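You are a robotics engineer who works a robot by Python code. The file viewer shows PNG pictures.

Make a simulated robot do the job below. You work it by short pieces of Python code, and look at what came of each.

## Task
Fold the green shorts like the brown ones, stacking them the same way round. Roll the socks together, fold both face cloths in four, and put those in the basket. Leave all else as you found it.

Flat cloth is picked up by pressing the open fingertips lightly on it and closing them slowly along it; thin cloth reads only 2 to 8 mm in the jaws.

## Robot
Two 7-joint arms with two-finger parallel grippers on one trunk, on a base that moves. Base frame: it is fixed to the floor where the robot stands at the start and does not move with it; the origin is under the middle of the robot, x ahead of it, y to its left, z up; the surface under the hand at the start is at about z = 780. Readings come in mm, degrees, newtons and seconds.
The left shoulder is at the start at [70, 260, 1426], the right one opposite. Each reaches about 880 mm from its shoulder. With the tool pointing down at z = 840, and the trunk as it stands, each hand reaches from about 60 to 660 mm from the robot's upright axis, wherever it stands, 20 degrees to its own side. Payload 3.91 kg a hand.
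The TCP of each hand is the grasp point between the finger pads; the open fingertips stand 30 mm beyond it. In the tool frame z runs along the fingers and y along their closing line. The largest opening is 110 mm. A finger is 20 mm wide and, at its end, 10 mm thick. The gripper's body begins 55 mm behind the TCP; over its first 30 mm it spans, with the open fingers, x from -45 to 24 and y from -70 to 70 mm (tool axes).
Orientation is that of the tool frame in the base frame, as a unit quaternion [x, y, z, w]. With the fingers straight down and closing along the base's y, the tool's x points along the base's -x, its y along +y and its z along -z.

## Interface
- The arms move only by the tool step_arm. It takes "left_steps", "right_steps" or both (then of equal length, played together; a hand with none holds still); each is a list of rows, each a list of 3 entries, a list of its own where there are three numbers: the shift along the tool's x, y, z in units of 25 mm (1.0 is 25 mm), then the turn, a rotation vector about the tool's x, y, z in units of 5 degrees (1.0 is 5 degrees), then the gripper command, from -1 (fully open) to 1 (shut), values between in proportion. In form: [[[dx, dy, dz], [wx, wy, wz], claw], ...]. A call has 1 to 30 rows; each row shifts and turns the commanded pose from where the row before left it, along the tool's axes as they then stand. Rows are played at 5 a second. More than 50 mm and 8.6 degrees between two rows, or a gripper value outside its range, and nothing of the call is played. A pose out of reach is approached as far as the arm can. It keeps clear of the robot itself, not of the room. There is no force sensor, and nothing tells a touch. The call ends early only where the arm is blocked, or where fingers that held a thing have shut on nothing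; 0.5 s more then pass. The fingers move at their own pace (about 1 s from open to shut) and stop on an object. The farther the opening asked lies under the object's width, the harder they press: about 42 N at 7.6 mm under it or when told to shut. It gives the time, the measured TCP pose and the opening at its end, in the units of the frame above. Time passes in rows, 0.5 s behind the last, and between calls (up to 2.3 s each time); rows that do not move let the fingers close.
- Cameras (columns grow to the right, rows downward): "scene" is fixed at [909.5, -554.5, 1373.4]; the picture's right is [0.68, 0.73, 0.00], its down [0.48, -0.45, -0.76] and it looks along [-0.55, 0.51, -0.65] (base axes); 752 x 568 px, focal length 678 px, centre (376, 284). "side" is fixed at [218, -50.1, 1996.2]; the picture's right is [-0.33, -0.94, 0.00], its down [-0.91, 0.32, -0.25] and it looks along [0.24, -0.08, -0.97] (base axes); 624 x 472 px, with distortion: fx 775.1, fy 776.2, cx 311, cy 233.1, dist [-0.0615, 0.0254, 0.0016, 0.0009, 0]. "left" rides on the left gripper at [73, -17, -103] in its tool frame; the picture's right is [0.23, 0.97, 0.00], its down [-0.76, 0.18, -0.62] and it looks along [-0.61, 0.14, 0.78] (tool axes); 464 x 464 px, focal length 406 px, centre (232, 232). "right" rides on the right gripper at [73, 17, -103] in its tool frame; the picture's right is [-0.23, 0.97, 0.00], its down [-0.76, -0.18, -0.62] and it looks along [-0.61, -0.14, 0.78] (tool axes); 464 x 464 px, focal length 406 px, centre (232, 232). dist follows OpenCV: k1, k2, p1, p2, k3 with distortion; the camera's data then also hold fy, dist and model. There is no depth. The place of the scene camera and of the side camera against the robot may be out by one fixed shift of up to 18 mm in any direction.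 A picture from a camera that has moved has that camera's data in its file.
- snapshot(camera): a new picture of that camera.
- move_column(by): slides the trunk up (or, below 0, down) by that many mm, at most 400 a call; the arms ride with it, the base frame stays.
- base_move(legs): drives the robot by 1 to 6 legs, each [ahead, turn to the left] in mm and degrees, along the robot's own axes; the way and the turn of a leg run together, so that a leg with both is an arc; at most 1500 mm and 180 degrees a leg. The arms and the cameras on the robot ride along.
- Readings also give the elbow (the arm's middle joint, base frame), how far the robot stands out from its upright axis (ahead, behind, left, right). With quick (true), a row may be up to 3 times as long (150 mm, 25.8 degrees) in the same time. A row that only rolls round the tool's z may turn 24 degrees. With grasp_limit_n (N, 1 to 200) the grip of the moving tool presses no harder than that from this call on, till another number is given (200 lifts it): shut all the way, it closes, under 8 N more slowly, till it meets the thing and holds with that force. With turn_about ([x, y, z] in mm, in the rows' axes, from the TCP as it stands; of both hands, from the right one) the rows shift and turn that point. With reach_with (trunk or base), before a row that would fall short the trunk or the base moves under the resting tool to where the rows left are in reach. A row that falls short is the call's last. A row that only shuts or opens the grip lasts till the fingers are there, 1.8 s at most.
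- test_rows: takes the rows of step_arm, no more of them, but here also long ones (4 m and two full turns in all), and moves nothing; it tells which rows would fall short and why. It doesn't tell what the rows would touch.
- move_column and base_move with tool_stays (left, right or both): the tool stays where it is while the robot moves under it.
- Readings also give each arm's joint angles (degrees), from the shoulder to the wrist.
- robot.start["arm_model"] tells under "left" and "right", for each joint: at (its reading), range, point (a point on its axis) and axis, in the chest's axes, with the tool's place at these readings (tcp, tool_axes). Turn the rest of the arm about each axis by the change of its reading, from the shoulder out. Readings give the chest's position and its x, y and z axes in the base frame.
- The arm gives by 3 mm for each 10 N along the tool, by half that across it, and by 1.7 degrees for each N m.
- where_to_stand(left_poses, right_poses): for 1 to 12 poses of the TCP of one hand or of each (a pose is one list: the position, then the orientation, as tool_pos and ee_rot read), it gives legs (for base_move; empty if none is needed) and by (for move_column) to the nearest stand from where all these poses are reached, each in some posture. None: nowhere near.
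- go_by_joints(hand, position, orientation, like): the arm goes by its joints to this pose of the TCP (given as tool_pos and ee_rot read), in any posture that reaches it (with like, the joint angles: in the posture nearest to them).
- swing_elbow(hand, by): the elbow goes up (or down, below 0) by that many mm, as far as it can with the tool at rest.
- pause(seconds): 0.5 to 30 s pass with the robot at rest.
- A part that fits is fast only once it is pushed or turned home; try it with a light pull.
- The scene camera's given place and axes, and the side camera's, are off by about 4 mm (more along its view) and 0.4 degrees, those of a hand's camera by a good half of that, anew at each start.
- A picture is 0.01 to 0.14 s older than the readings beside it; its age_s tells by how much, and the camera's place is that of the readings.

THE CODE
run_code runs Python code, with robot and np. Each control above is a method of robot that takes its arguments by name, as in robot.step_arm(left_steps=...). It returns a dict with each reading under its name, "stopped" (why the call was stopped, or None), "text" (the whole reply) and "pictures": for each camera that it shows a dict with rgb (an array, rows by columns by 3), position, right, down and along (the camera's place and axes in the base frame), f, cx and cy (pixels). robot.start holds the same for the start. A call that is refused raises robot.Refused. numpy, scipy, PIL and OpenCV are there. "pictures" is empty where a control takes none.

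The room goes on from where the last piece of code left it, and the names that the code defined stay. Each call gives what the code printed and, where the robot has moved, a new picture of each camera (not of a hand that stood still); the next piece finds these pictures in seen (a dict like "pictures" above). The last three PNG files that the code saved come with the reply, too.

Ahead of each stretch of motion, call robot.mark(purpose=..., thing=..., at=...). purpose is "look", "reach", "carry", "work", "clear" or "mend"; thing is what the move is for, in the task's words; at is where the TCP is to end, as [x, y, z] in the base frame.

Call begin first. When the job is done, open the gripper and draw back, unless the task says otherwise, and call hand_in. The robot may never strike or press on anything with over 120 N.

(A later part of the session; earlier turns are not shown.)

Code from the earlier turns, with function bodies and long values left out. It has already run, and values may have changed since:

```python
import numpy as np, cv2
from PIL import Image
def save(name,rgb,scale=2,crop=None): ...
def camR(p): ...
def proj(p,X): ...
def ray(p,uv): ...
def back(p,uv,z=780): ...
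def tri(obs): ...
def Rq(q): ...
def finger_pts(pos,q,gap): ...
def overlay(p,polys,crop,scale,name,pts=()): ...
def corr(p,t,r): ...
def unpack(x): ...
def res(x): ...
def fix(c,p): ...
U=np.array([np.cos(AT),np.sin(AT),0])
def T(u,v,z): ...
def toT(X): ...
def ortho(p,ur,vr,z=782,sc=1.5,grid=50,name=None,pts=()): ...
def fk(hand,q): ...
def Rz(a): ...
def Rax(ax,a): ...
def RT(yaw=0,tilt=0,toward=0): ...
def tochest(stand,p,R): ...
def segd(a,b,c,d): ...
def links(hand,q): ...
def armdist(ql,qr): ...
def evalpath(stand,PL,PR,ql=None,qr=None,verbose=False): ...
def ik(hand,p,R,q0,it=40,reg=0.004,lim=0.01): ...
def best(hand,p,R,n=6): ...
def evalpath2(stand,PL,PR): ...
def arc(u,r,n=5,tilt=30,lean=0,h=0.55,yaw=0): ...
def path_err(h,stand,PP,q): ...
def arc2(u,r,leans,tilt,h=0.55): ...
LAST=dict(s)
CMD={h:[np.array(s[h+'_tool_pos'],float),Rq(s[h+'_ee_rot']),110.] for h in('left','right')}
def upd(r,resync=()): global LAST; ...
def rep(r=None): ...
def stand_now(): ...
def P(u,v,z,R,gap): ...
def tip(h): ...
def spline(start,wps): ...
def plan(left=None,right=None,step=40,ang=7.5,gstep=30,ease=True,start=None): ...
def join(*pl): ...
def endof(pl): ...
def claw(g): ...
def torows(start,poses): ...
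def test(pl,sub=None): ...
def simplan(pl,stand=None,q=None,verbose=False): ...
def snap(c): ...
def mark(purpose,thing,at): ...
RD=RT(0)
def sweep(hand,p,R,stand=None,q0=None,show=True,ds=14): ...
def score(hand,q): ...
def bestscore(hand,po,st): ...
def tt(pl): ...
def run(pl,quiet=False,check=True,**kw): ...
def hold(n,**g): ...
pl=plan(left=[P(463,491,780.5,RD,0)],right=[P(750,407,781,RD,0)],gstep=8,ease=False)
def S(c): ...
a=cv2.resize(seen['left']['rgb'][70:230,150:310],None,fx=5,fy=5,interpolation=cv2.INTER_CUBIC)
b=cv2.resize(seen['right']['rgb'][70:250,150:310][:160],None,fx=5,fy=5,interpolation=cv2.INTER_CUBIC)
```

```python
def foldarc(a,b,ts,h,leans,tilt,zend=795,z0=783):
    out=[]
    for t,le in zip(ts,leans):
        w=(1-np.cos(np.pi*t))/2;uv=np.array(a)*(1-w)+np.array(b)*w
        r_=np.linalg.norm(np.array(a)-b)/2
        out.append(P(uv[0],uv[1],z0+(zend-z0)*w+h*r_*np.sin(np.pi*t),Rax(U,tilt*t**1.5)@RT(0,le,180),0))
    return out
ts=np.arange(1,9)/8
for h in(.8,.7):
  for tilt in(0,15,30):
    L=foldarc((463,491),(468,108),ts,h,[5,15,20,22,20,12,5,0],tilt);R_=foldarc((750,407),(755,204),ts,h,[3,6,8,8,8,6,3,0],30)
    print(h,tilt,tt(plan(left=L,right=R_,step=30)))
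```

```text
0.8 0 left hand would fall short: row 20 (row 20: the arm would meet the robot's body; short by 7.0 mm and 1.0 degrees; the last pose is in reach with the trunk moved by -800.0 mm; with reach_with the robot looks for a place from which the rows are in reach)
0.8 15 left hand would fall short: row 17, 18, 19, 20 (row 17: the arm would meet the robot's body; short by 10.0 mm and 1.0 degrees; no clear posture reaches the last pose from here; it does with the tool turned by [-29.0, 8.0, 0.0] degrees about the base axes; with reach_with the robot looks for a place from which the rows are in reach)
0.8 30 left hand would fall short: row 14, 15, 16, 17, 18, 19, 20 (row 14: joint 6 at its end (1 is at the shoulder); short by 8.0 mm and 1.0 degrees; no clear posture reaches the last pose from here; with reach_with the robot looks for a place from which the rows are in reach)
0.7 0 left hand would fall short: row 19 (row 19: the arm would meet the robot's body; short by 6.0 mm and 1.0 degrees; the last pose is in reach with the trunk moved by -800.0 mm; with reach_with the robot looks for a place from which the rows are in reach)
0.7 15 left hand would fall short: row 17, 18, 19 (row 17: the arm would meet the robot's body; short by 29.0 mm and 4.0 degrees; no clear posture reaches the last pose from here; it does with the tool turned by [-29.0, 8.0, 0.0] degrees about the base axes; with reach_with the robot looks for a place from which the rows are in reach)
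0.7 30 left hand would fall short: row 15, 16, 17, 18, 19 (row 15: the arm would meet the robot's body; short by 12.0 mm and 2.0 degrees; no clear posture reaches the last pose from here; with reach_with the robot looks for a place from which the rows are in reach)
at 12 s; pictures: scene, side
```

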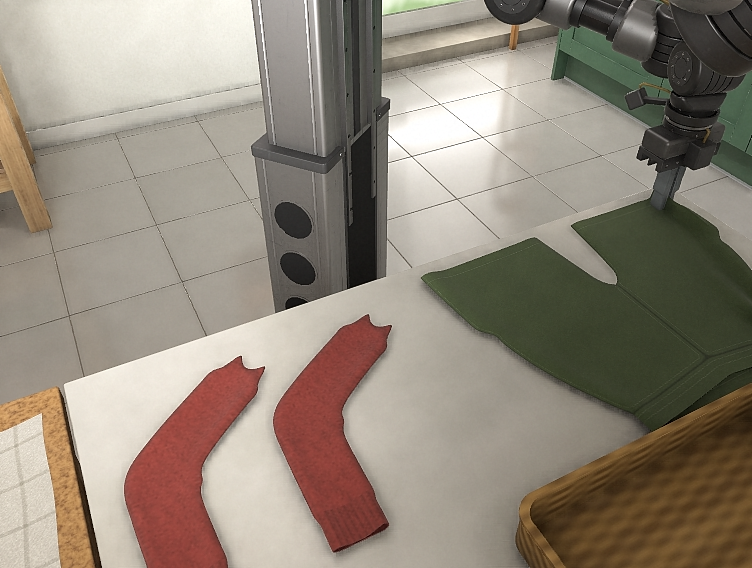

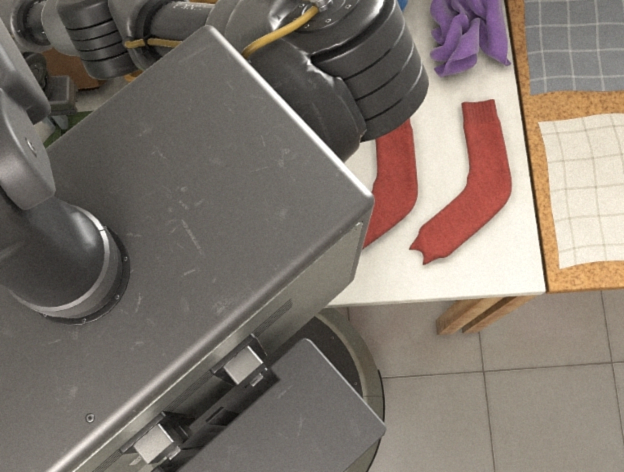

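```python
L=foldarc((463,491),(468,108),ts,.78,[5,15,20,22,20,12,5,0],15);R_=foldarc((750,407),(755,204),ts,.78,[3,6,8,8,8,6,3,0],30)
pl=plan(left=L[:5],right=R_[:5],step=28)
mark('work','green shorts',pl['left'][-1][0])
r=run(pl)
```

```text
left tip(u,v,z) [465.3 225.6 930.3] err [-1.1 -0.5  1. ] angerr 0.2 gap 3.4 q [   8.    8.  -80.  121.  -35. -107.   74.] elbow [ 218.  431. 1050.]
right tip(u,v,z) [753.4 266.8 864.5] err [-0.2  0.1  0. ] angerr 0.4 gap 5.8 q [ 32.  31. -61.  99. -64. -54. 164.] elbow [ 766.  -52. 1148.]
t 16.6 stand [290. 129.] 37.8 chest z 1424.8 stopped None
at 17 s; pictures: scene, right, left, side
```

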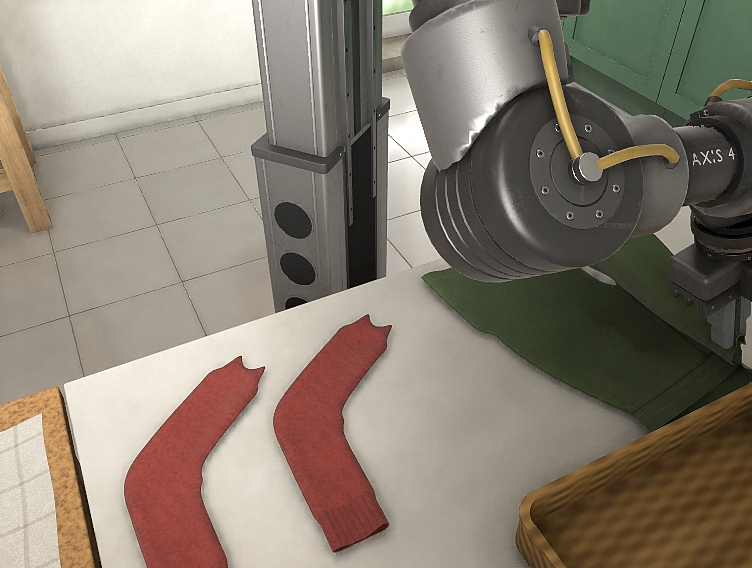

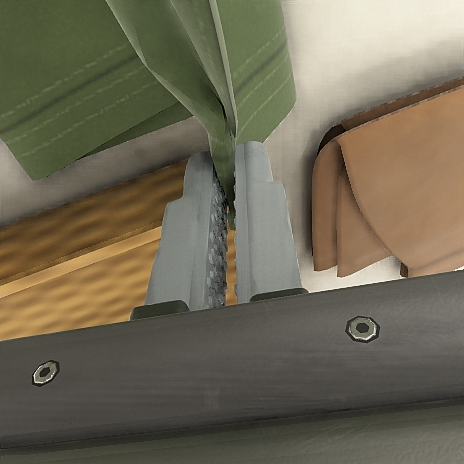

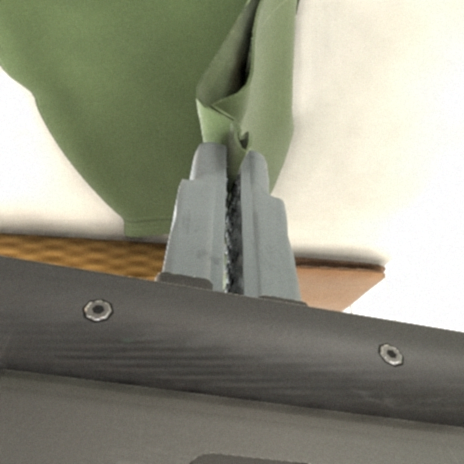

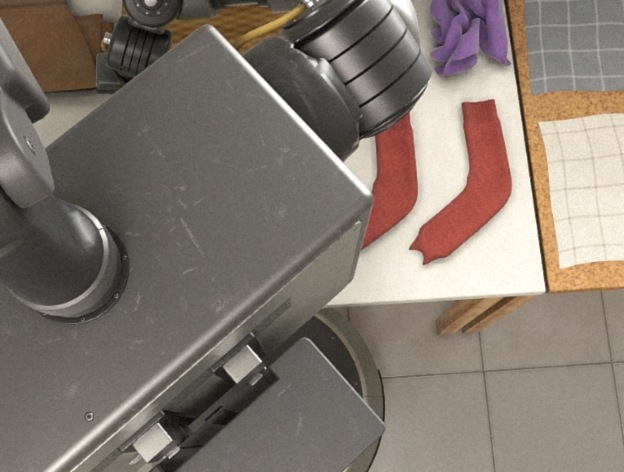

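```python
st=stand_now();q={h:LAST[h+'_joint angles'] for h in CMD};ok=True
for hd in(32,26,20,14,10):
    for h in q:
        q[h],e,a,_=ik(h,*tochest((st[0],st[1],hd,st[3]),CMD[h][0],CMD[h][1]),q[h],lim=0.001);ok&=e<2
    print(hd,q['left'].round(),q['right'].round(),int(armdist(q['left'],q['right'])))
sweep('left',L[-1][0],L[-1][1],(st[0],st[1],12,st[3]));
if ok:
    mark('work','green shorts',CMD['left'][0])
    r=robot.base_move(legs=[[0,-26]],tool_stays='both');upd(r);print(r['text']);rep(r)
```

```text
32 [   8.   10.  -80.  122.  -34. -109.   79.] [ 35.  25. -62.  94. -65. -53. 160.] 295
26 [   7.   12.  -80.  124.  -33. -110.   83.] [ 38.  19. -64.  88. -65. -52. 154.] 295
20 [   7.   14.  -80.  126.  -32. -112.   88.] [ 40.  13. -66.  82. -64. -51. 149.] 295
14 [  22.   16. -102.  127.   -5. -113.   91.] [ 42.   6. -68.  75. -62. -50. 143.] 294
10 [  25.   17. -107.  128.   -0. -113.   95.] [ 43.   2. -70.  71. -60. -49. 140.] 294
   [  11  -15 -106   65   82 -105    8] elbow [ 127  132 -353] margin 1
   [  11  -14 -105   67   77 -105   13] elbow [ 128  140 -355] margin 7
   [  10  -12 -103   71   66 -104   22] elbow [ 128  153 -359] margin 11
   [  10  -10 -100   74   56 -103   30] elbow [ 127  164 -363] margin 12
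   [   9   -9  -97   76   45 -102   38] elbow [ 126  173 -365] margin 12
   [   9   -7  -94   78   35 -102   46] elbow [ 123  181 -367] margin 13
   [   8   -7  -90   79   24 -102   54] elbow [ 120  186 -369] margin 13
   [   7   -6  -87   80   13 -101   61] elbow [ 116  190 -370] margin 13
   [   6   -6  -83   80    2 -101   69] elbow [ 112  191 -371] margin 13
   [   5   -6  -79   80  -10 -101   77] elbow [ 109  189 -371] margin 13
   [   4   -7  -76   80  -21 -101   84] elbow [ 106  186 -370] margin 13
   [   4   -8  -72   78  -32 -102   92] elbow [ 104  180 -369] margin 13
   [   3   -9  -69   77  -42 -102  100] elbow [ 102  173 -368] margin 12
   [   3  -11  -66   75  -53 -103  108] elbow [ 102  163 -366] margin 12
   [   3  -12  -63   72  -64 -103  116] elbow [ 103  153 -362] margin 10
   [   3  -14  -60   68  -74 -104  124] elbow [ 106  141 -358] margin 8
   [   4  -16  -59   65  -82 -105  132] elbow [ 109  130 -354] margin 1
at 17 s; pictures: none, as the robot has not moved
```

```python
L6=P(467,170,888,RT(0,18,180),0);R6=R_[5]
pl=plan(left=[L6],right=[R6],step=28);print(tt(pl))
_,_,q=simplan(pl);ok=True
for hd in(38,32,26,20,12):
    for h in q:
        q[h],e,a,_=ik(h,*tochest((st[0],st[1],hd,st[3]),*pl[h][-1][:2]),q[h],lim=0.001);ok&=e<2 and q[h][5]>-108
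    print(hd,q['left'].round(),q['right'].round(),int(armdist(q['left'],q['right'])))
if ok:
    mark('work','green shorts',L6[0]);run(pl)
    r=robot.base_move(legs=[[0,-26]],tool_stays='both');upd(r);print(r['text']);rep(r)
```

```text
every row is in reach
38 [ 12.   5. -89. 111. -27. -95.  79.] [ 11.  30. -33. 101. -60. -55. 138.] 301
32 [ 12.   7. -89. 113. -25. -97.  83.] [ 16.  25. -36.  96. -61. -55. 134.] 301
26 [ 13.   9. -90. 114. -24. -98.  88.] [ 21.  19. -40.  91. -62. -56. 130.] 301
20 [  14.   11.  -91.  116.  -22. -100.   93.] [ 24.  14. -43.  85. -61. -55. 126.] 301
12 [  14.   13.  -92.  118.  -21. -102.  100.] [ 29.   7. -48.  77. -59. -54. 119.] 301
left tip(u,v,z) [465.7 169.4 889.5] err [-1.2 -0.6  1.6] angerr 0.2 gap 3.4 q [  9.   5. -85. 111. -35. -96.  82.] elbow [ 238.  419. 1052.]
right tip(u,v,z) [755.  233.9 849. ] err [ 0.7  0.  -0.3] angerr 0.4 gap 5.8 q [ 27.  39. -62. 102. -48. -47. 152.] elbow [ 762. -112. 1156.]
t 18.1 stand [290. 129.] 37.8 chest z 1425.9 stopped None
t: 22.8
left_tool_pos: [484.7, 40.4, 917.6]
left_ee_rot: [0.134, 0.979, -0.021, 0.154]
left_finger_gap: 3.4
left_joint angles: [11.1, 13.3, -87.5, 118.2, -27.7, -102.4, 103.2]
left_elbow: [481.0, 353.0, 1057.0]
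right_tool_pos: [783.7, 12.5, 876.5]
right_ee_rot: [0.144, 0.973, 0.161, 0.075]
right_finger_gap: 5.8
right_joint angles: [40.0, 11.4, -70.0, 77.4, -54.3, -42.4, 136.2]
right_elbow: [615.0, -281.0, 1144.0]
trunk travel left (down, up): [-935.0, 5.0]
robot x, y, heading: [318.8, 42.1, -4.0]
stands out: [520.0, 280.0, 380.0, 380.0]
chest position: [316.7, 46.4, 1425.2]
chest axes: [[0.9977, -0.0677, -0.0002], [0.0677, 0.9977, 0.0], [0.0002, 0.0, 1.0]]
left tip(u,v,z) [465.2 169.3 889. ] err [-1.7 -0.7  1.1] angerr 0.1 gap 3.4 q [  11.   13.  -88.  118.  -28. -102.  103.] elbow [ 368.  469. 1057.]
right tip(u,v,z) [754.7 232.8 848.4] err [ 0.3 -1.  -0.9] angerr 0.2 gap 5.8 q [ 40.  11. -70.  77. -54. -42. 136.] elbow [ 668. -105. 1144.]
t 22.8 stand [296. 126.] 11.6 chest z 1425.2 stopped None
at 23 s; pictures: scene, right, left, side
```

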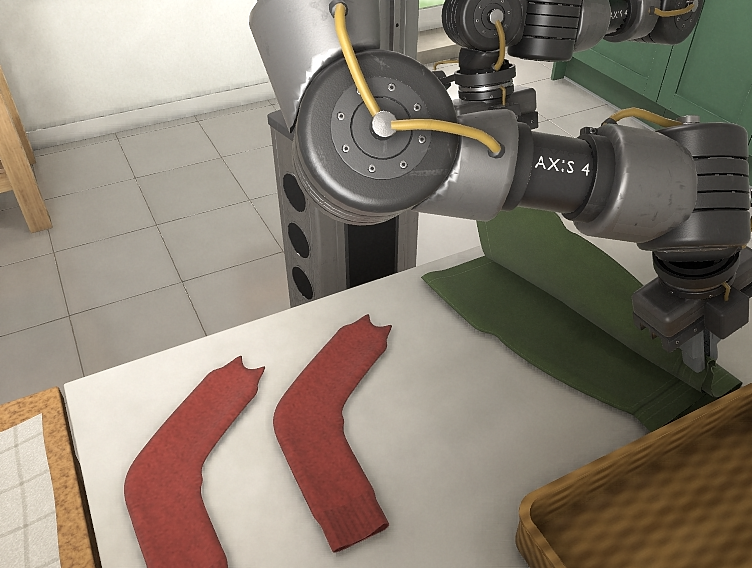

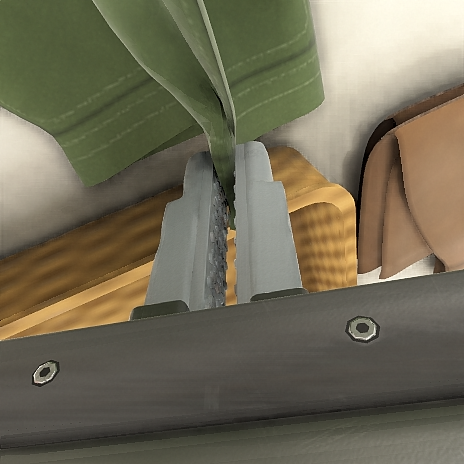

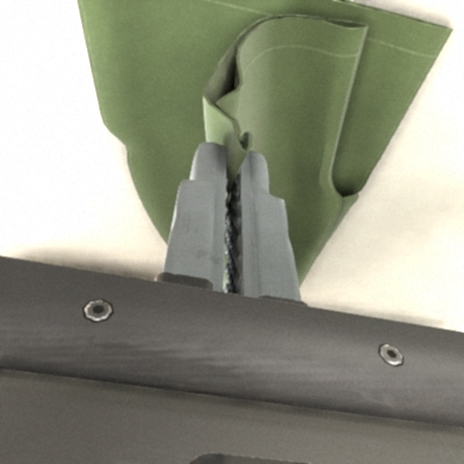

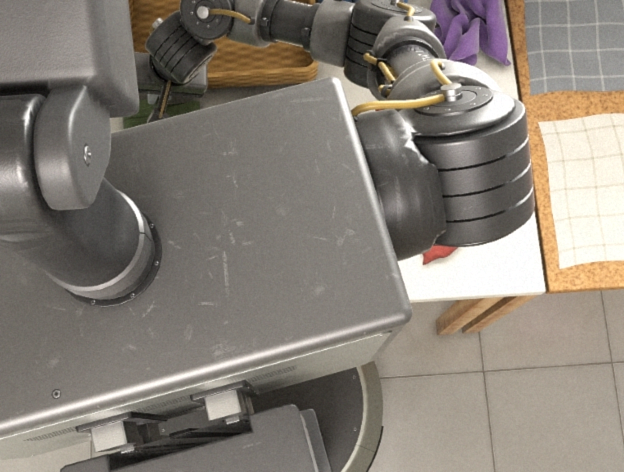

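```python
ortho(S('left'),(420,700),(40,340),z=786,sc=3.5,grid=20,name='a.png')
ortho(S('right'),(660,820),(120,380),z=786,sc=3.5,grid=20,name='b.png')
save('c.png',seen['scene']['rgb'],4,(400,190,752,450))
```

```text
at 23 s; pictures: a.png, b.png, c.png
```

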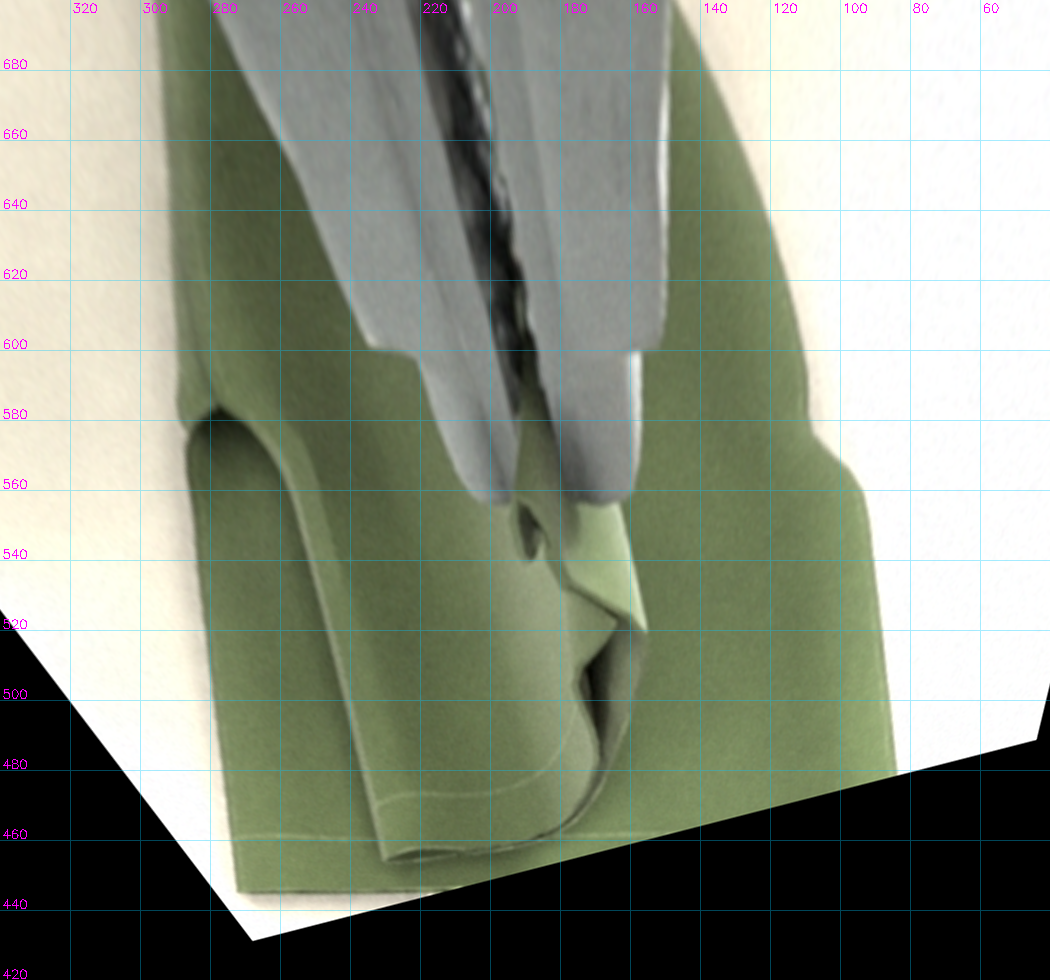

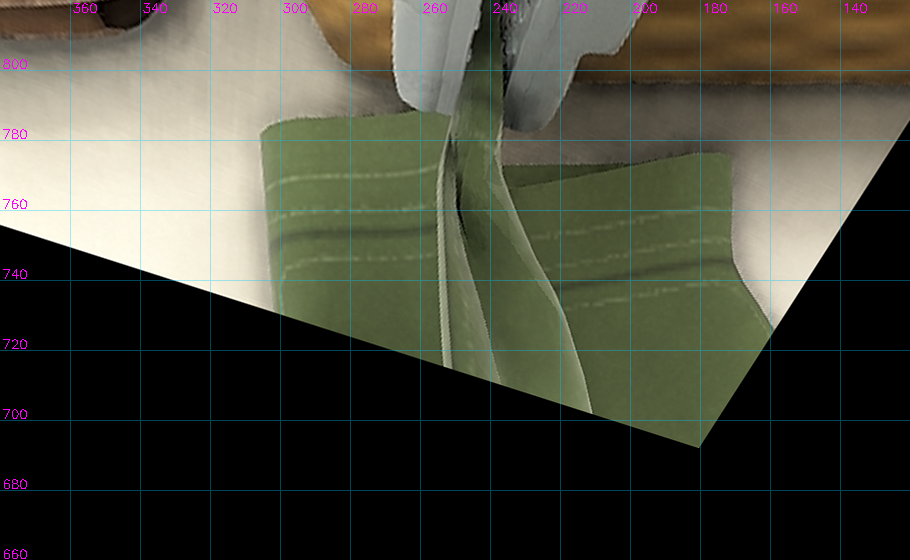

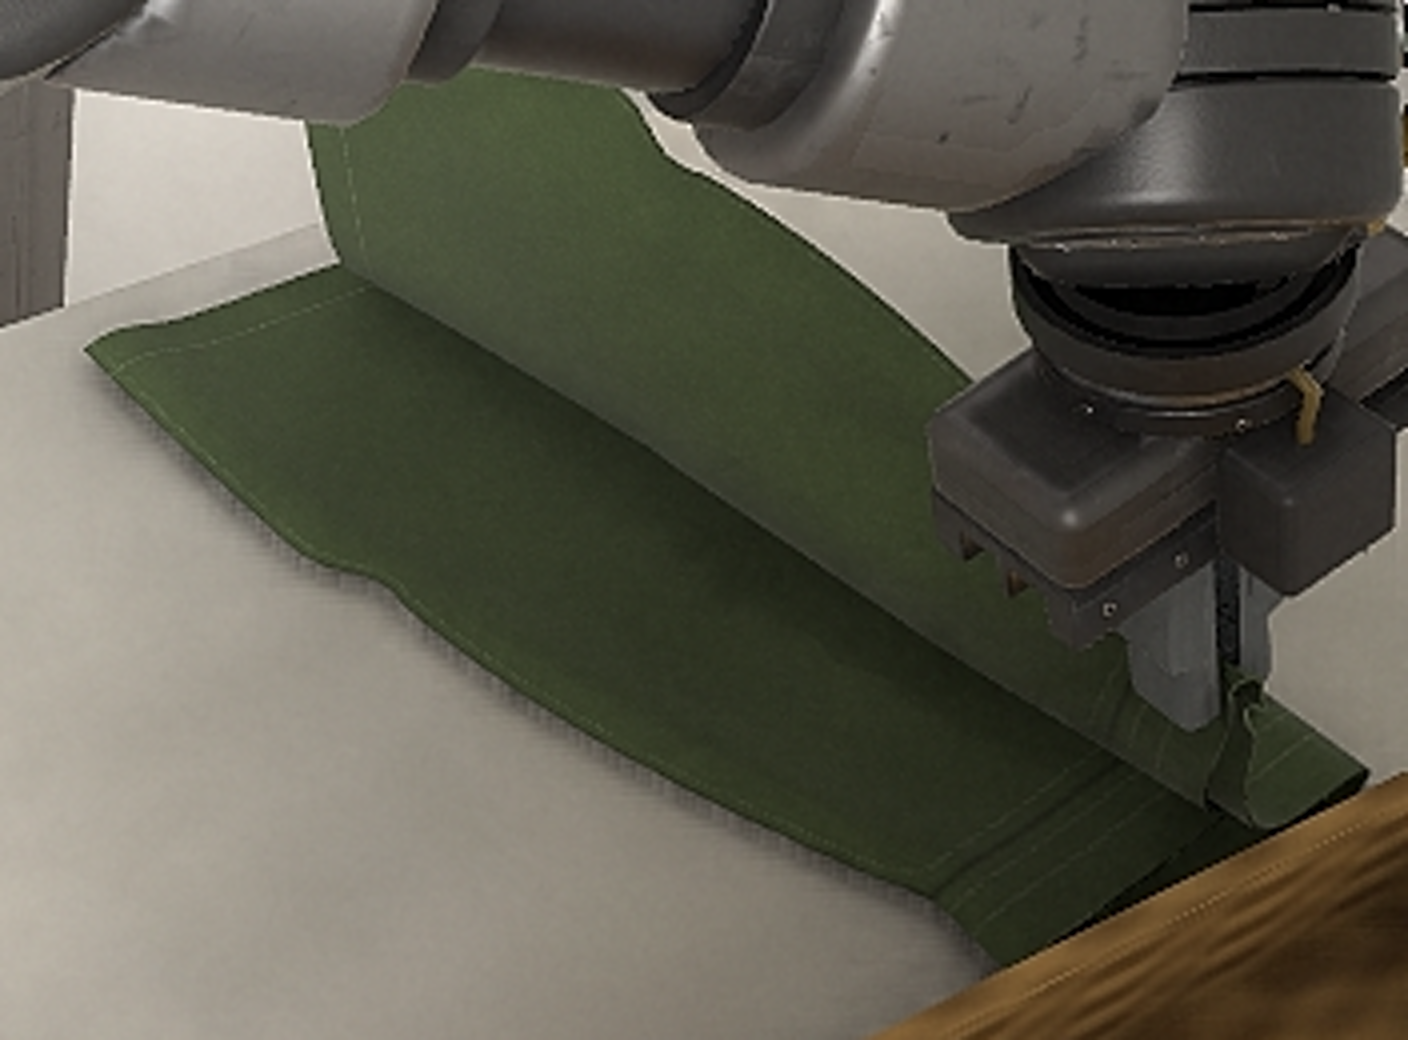

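```python
for le in(20,25,30):
    up=plan(left=[P(466,222,932,RT(0,le,180),0),P(465,280,950,RT(0,le,180),0)],right=[P(754,250,857,Rax(U,12)@RT(0,6,180),0),P(753,275,866,Rax(U,8)@RT(0,6,180),0)],step=28)
    dn=plan(left=[P(466,217,900,RT(0,le-5,180),0),P(467,160,843,Rax(U,8)@RT(0,8,180),0),P(467,112,797,Rax(U,20)@RD,0)],
            right=[P(754,252,845,Rax(U,14)@RT(0,4,180),0),P(754,226,820,Rax(U,22)@RD,0),P(755,204,797,Rax(U,30)@RD,0)],step=25,start=endof(up))
    print(le,tt(join(up,dn)))
```

```text
20 left hand would fall short: row 17 (row 17: the arm would meet the robot's body; short by 7.0 mm and 2.0 degrees; no clear posture reaches the last pose from here; it does with the tool turned by [-14.0, 4.0, 0.0] degrees about the base axes; with reach_with the robot looks for a place from which the rows are in reach)
25 left hand would fall short: row 17 (row 17: the arm would meet the robot's body; short by 7.0 mm and 2.0 degrees; no clear posture reaches the last pose from here; it does with the tool turned by [-14.0, 4.0, 0.0] degrees about the base axes; with reach_with the robot looks for a place from which the rows are in reach)
30 left hand would fall short: row 17 (row 17: the arm would meet the robot's body; short by 9.0 mm and 2.0 degrees; no clear posture reaches the last pose from here; it does with the tool turned by [-14.0, 4.0, 0.0] degrees about the base axes; with reach_with the robot looks for a place from which the rows are in reach)
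at 23 s; pictures: scene, side
```

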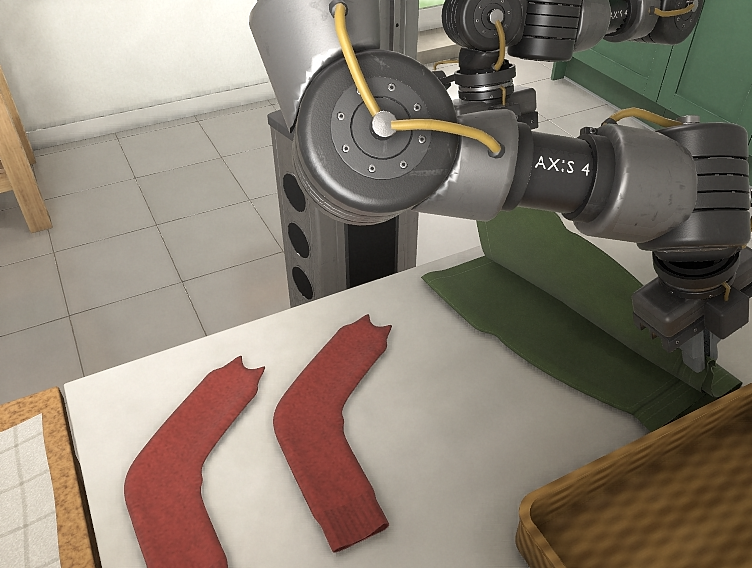

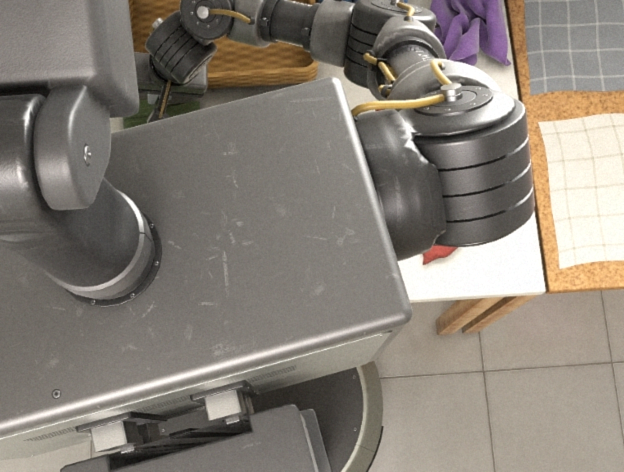

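```python
up=plan(left=[P(466,222,932,RT(0,20,180),0),P(465,280,950,RT(0,20,180),0)],right=[P(754,250,857,Rax(U,12)@RT(0,6,180),0),P(753,275,866,Rax(U,8)@RT(0,6,180),0)],step=28)
dn=plan(left=[P(466,219,900,RT(0,15,180),0),P(467,172,854,Rax(U,5)@RT(0,8,180),0)],
            right=[P(754,252,845,Rax(U,14)@RT(0,4,180),0),P(754,230,825,Rax(U,22)@RD,0)],step=22,start=endof(up))
mark('mend','green shorts',dn['left'][-1][0])
r=run(join(up,dn))
ortho(snap('left'),(420,700),(40,340),z=786,sc=3.5,grid=20,name='a.png');
```

```text
left tip(u,v,z) [464.5 170.6 855.5] err [-2.3 -1.3  1.5] angerr 0.5 gap 3.4 q [   3.   10.  -76.  110.  -17. -102.   81.] elbow [ 327.  440. 1048.]
right tip(u,v,z) [755.  228.6 823.7] err [ 0.9 -1.5 -1.3] angerr 0.4 gap 5.8 q [ 39.  11. -67.  69. -54. -33. 129.] elbow [ 664. -102. 1140.]
t 26.2 stand [296. 126.] 11.6 chest z 1425.2 stopped None
at 26 s; pictures: scene, right, left, side, a.png
```

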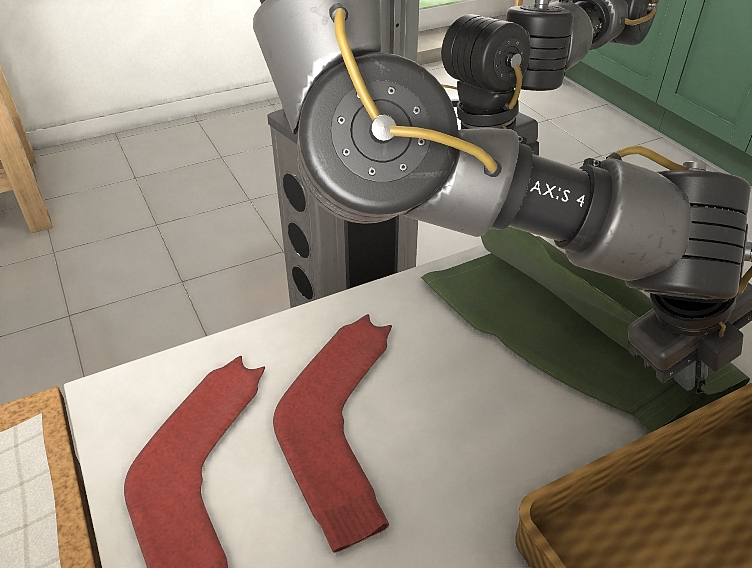

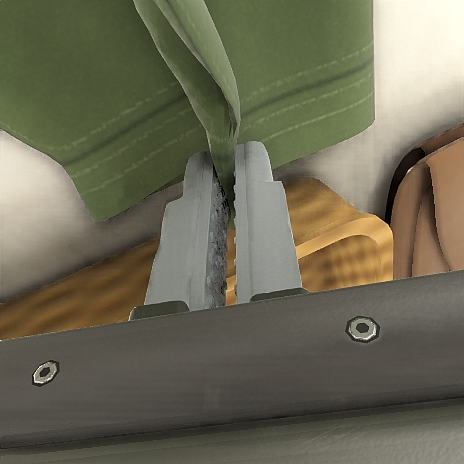

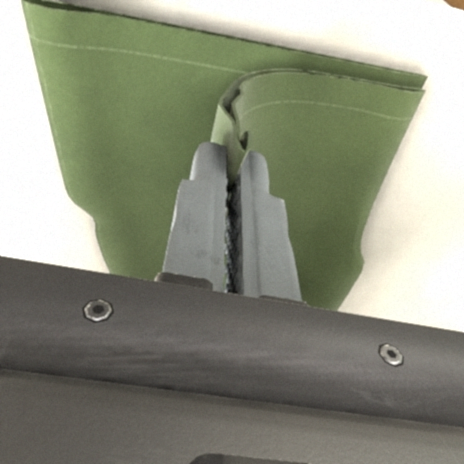

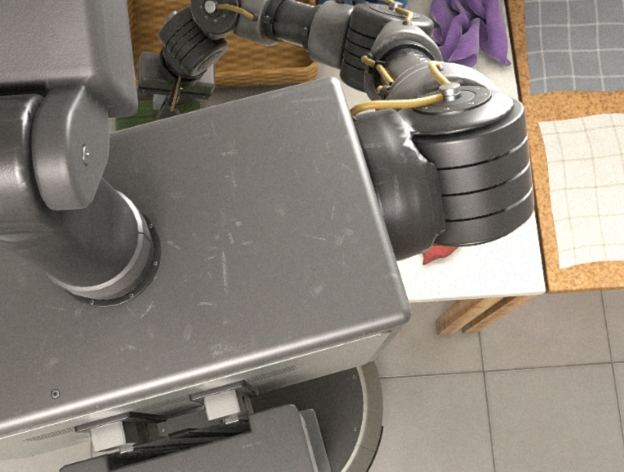

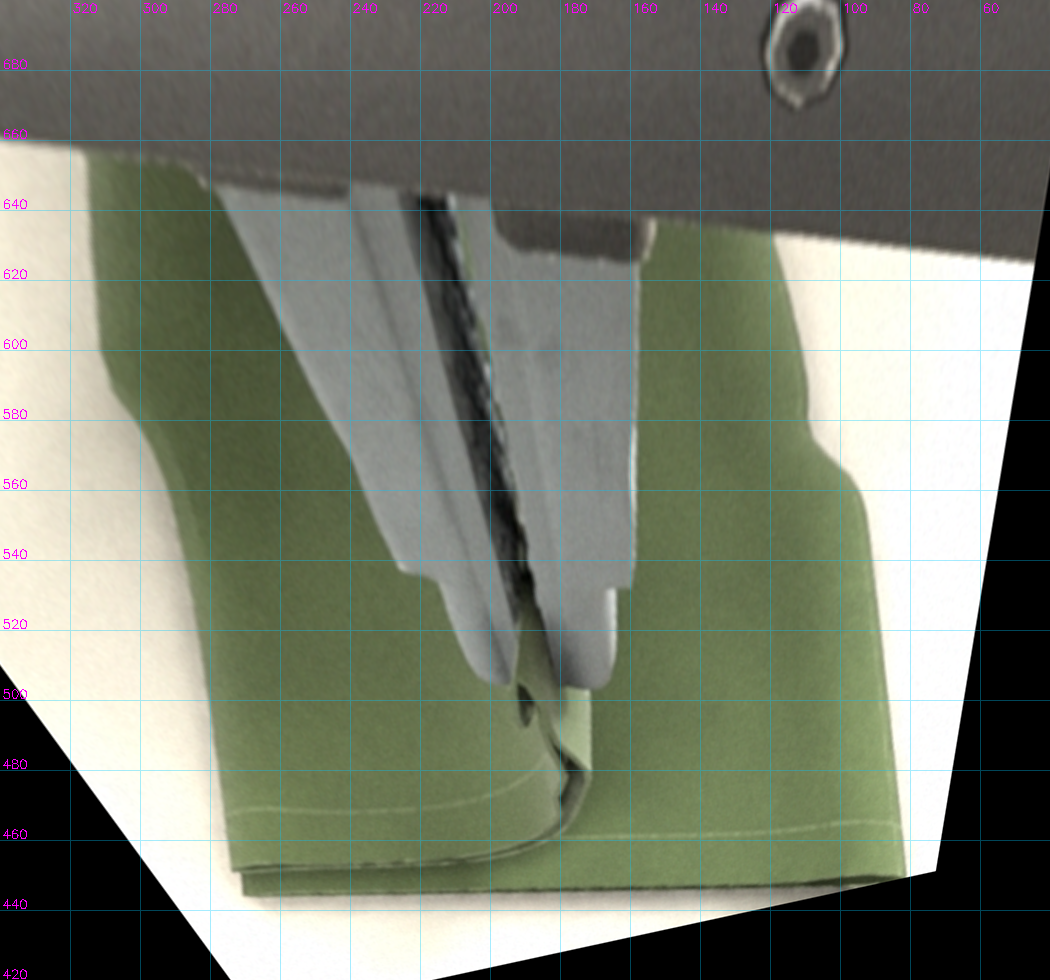

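```python
dn=plan(left=[P(467,138,820,Rax(U,9)@RT(0,3,180),0),P(467,113,799,Rax(U,12)@RD,0)],
        right=[P(755,215,811,Rax(U,27)@RD,0),P(755,204,801,Rax(U,30)@RD,0)],step=20)
op=plan(left=[P(467,104,801,Rax(U,12)@RD,40)],right=[P(755,196,809,Rax(U,30)@RD,40)],start=endof(dn),gstep=14,ease=False)
mark('work','green shorts',op['left'][-1][0])
r=run(join(dn,op))
```

```text
left tip(u,v,z) [464.4 103.3 802.5] err [-2.5 -0.6  1.6] angerr 0.4 gap 40.1 q [   4.   -5.  -76.   84.  -15. -100.   80.] elbow [ 351.  343. 1053.]
right tip(u,v,z) [755.1 194.8 807.9] err [ 0.1 -1.2 -1.1] angerr 0.1 gap 39.8 q [ 35.  18. -68.  72. -45. -23. 121.] elbow [ 649. -155. 1131.]
t 28.7 stand [296. 126.] 11.6 chest z 1425.8 stopped None
at 29 s; pictures: scene, right, left, side
```

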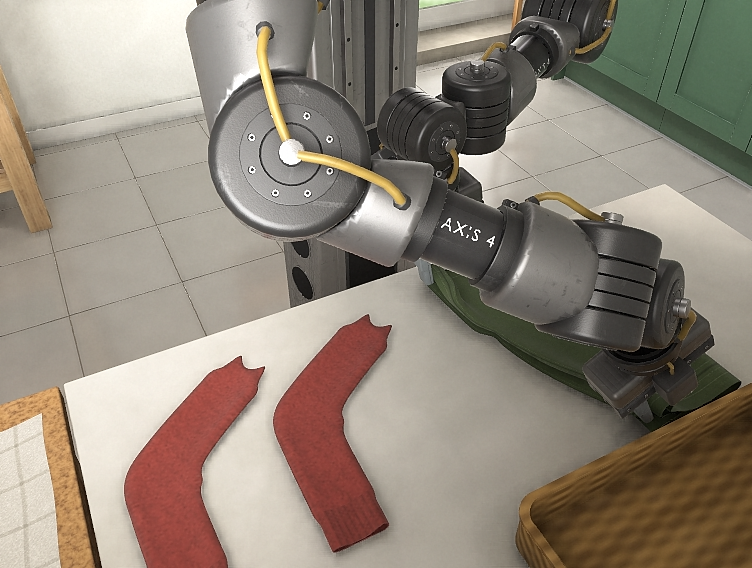

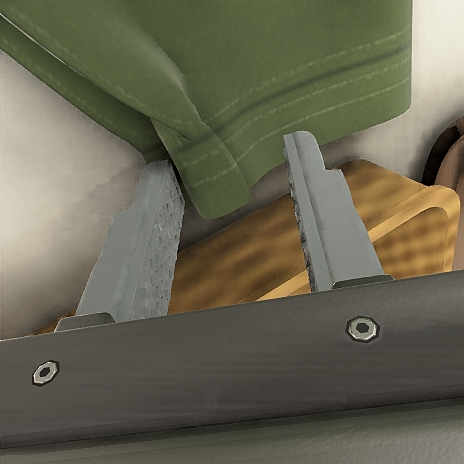

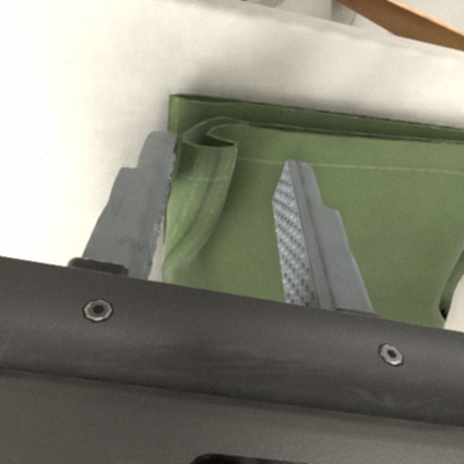

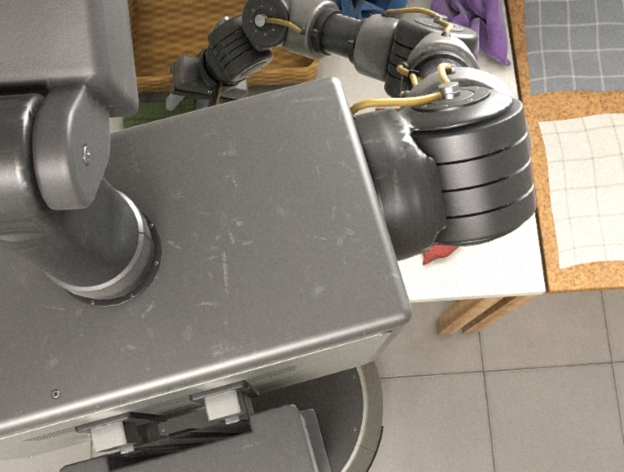

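```python
def two(name,crop=(100,40,340,280),sc=3.6,src=None):
    src=src or seen;x0,y0,x1,y1=crop
    Image.fromarray(np.hstack([cv2.resize(np.ascontiguousarray(src[c]['rgb'][y0:y1,x0:x1]),None,fx=sc,fy=sc,interpolation=cv2.INTER_CUBIC) for c in('left','right')])).save(name)
two('a.png')
a=ortho(S('left'),(420,560),(40,200),z=795,sc=5,grid=20);b=ortho(S('right'),(680,820),(120,280),z=800,sc=5,grid=20)
Image.fromarray(np.hstack([a,b])).save('b.png')
save('c.png',seen['scene']['rgb'],4,(400,230,752,450))
```

```text
at 29 s; pictures: a.png, b.png, c.png
```

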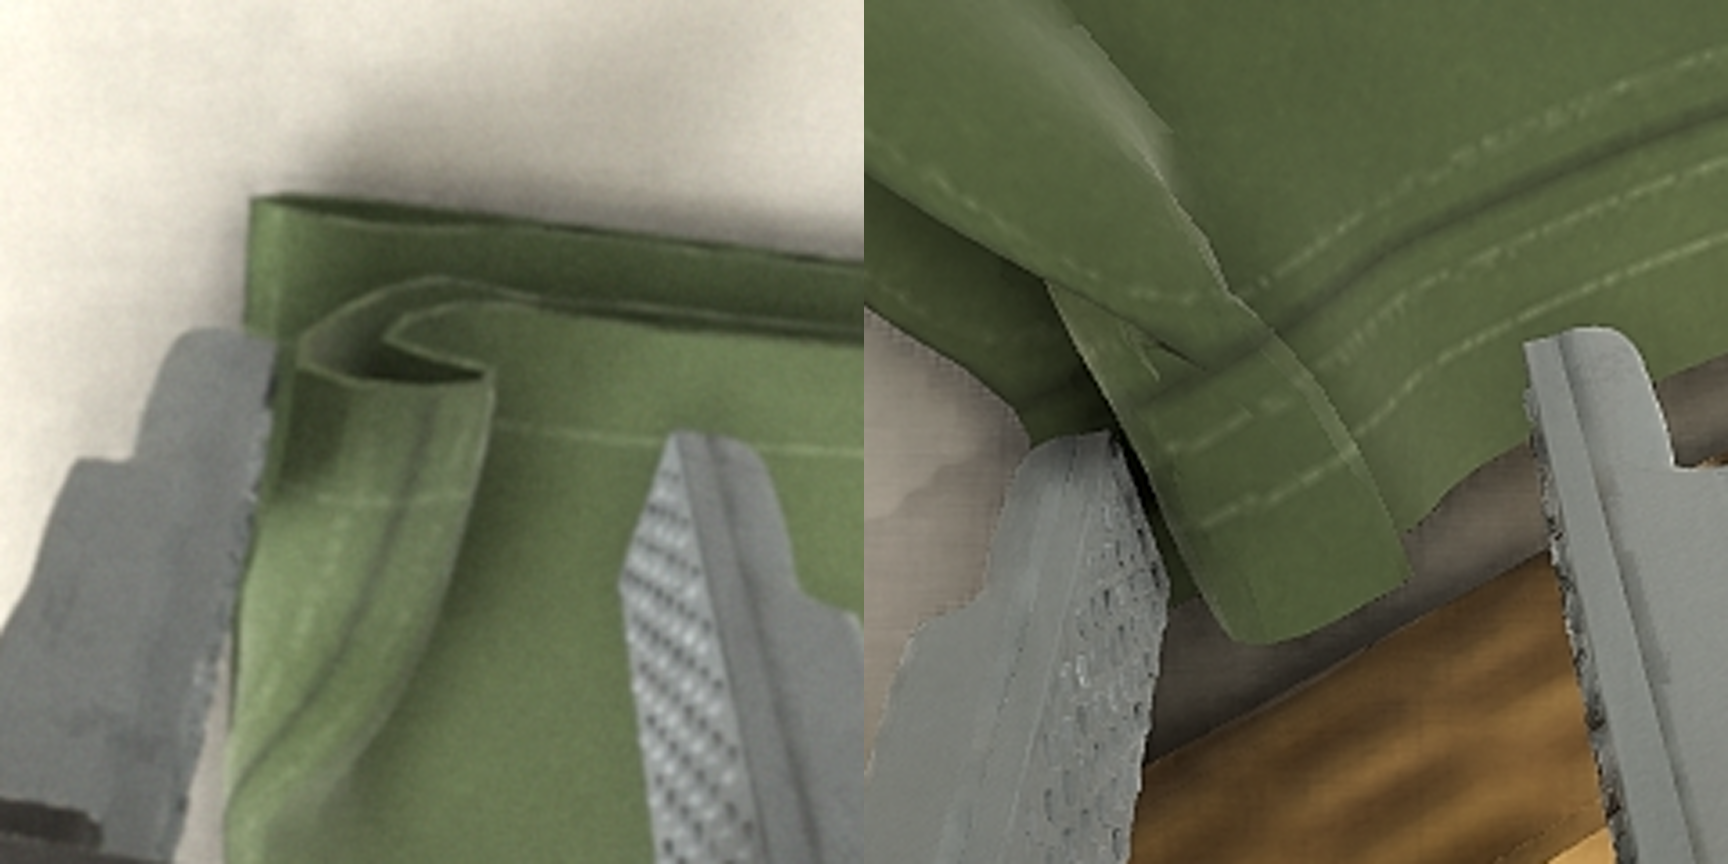

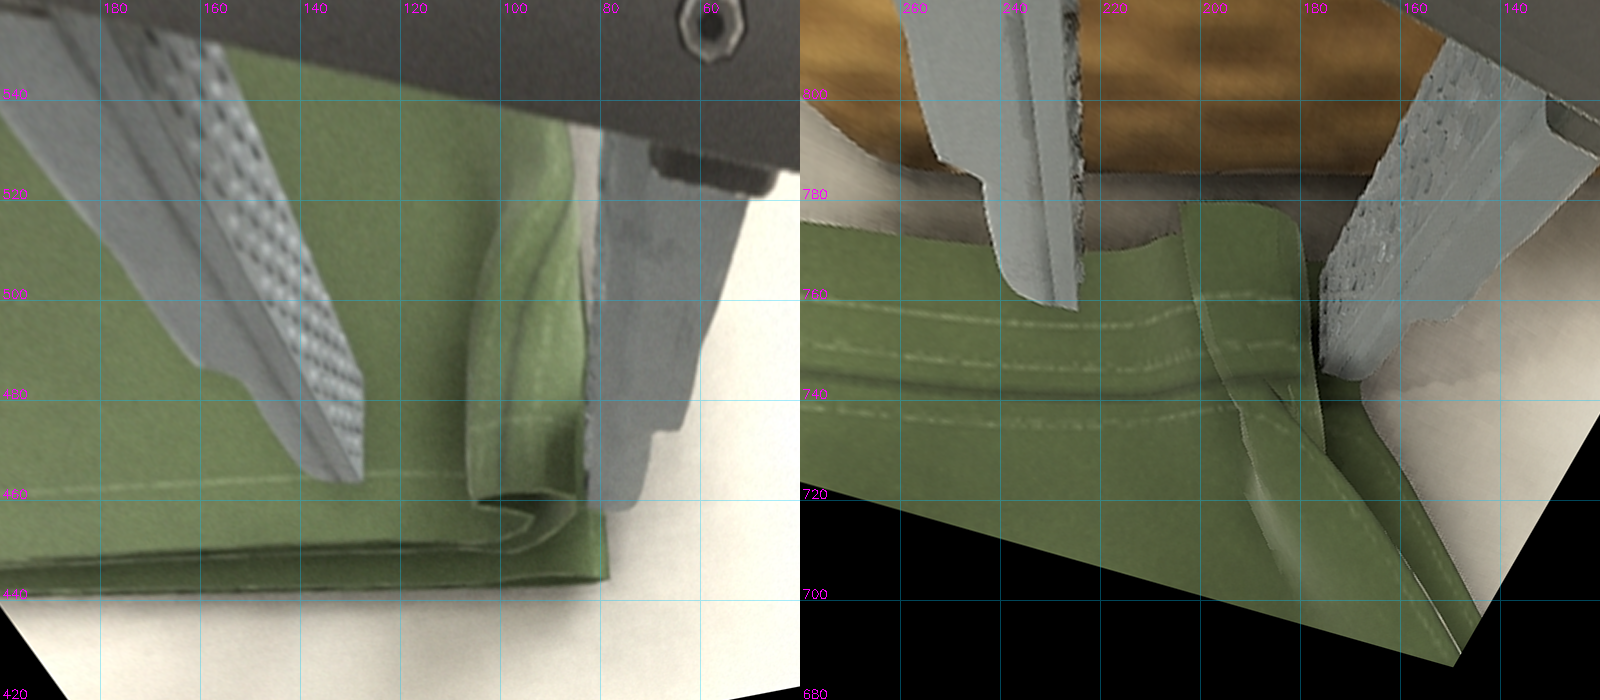

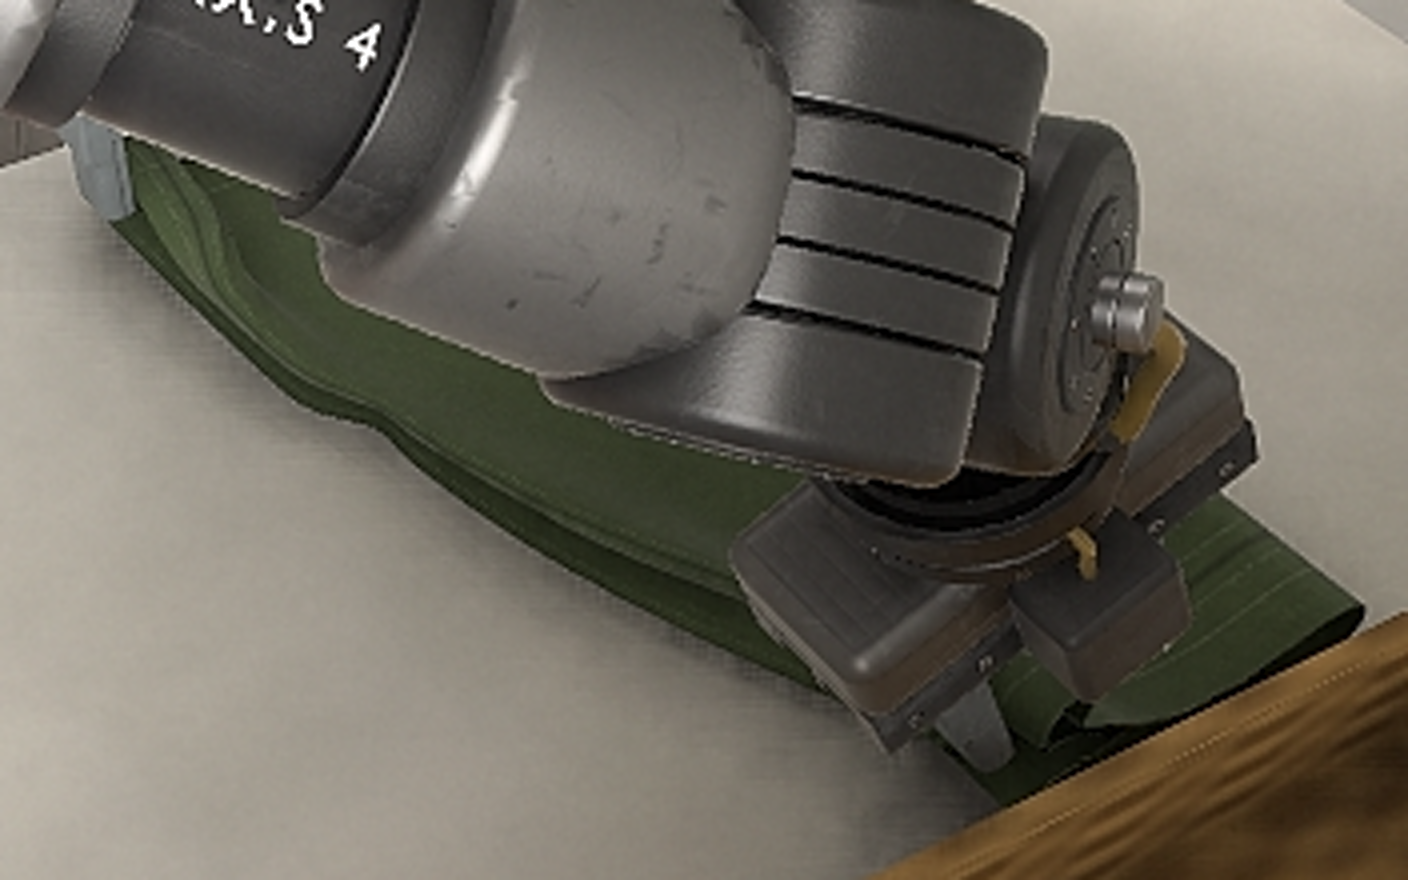

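```python
pl=plan(left=[P(467,97,799,RD,50),P(467,65,804,Rax(U,-10)@RD,50),P(467,45,818,Rax(U,-14)@RD,50)],
        right=[P(756,190,803,Rax(U,6)@RD,50),P(756,158,809,Rax(U,-4)@RD,50),P(756,138,824,Rax(U,-8)@RD,50)],step=14)
print(tt(pl))
mark('work','green shorts',pl['left'][-1][0])
r=run(pl)
two('a.png',(100,0,400,300),3,{c:snap(c) for c in('left','right')})
```

```text
every row is in reach
left tip(u,v,z) [464.6  43.1 819.7] err [-2.2 -2.   1.7] angerr 0.4 gap 51.1 q [ -6.  -2. -63.  93. -20. -81.  70.] elbow [ 294.  351. 1049.]
right tip(u,v,z) [756.3 136.6 822.5] err [ 0.1 -1.6 -1.5] angerr 0.5 gap 50.9 q [ 45.   3. -70.  57. -82. -50. 147.] elbow [ 683.  -46. 1166.]
t 30.8 stand [296. 126.] 11.6 chest z 1425.8 stopped None
at 31 s; pictures: scene, right, left, side, a.png
```

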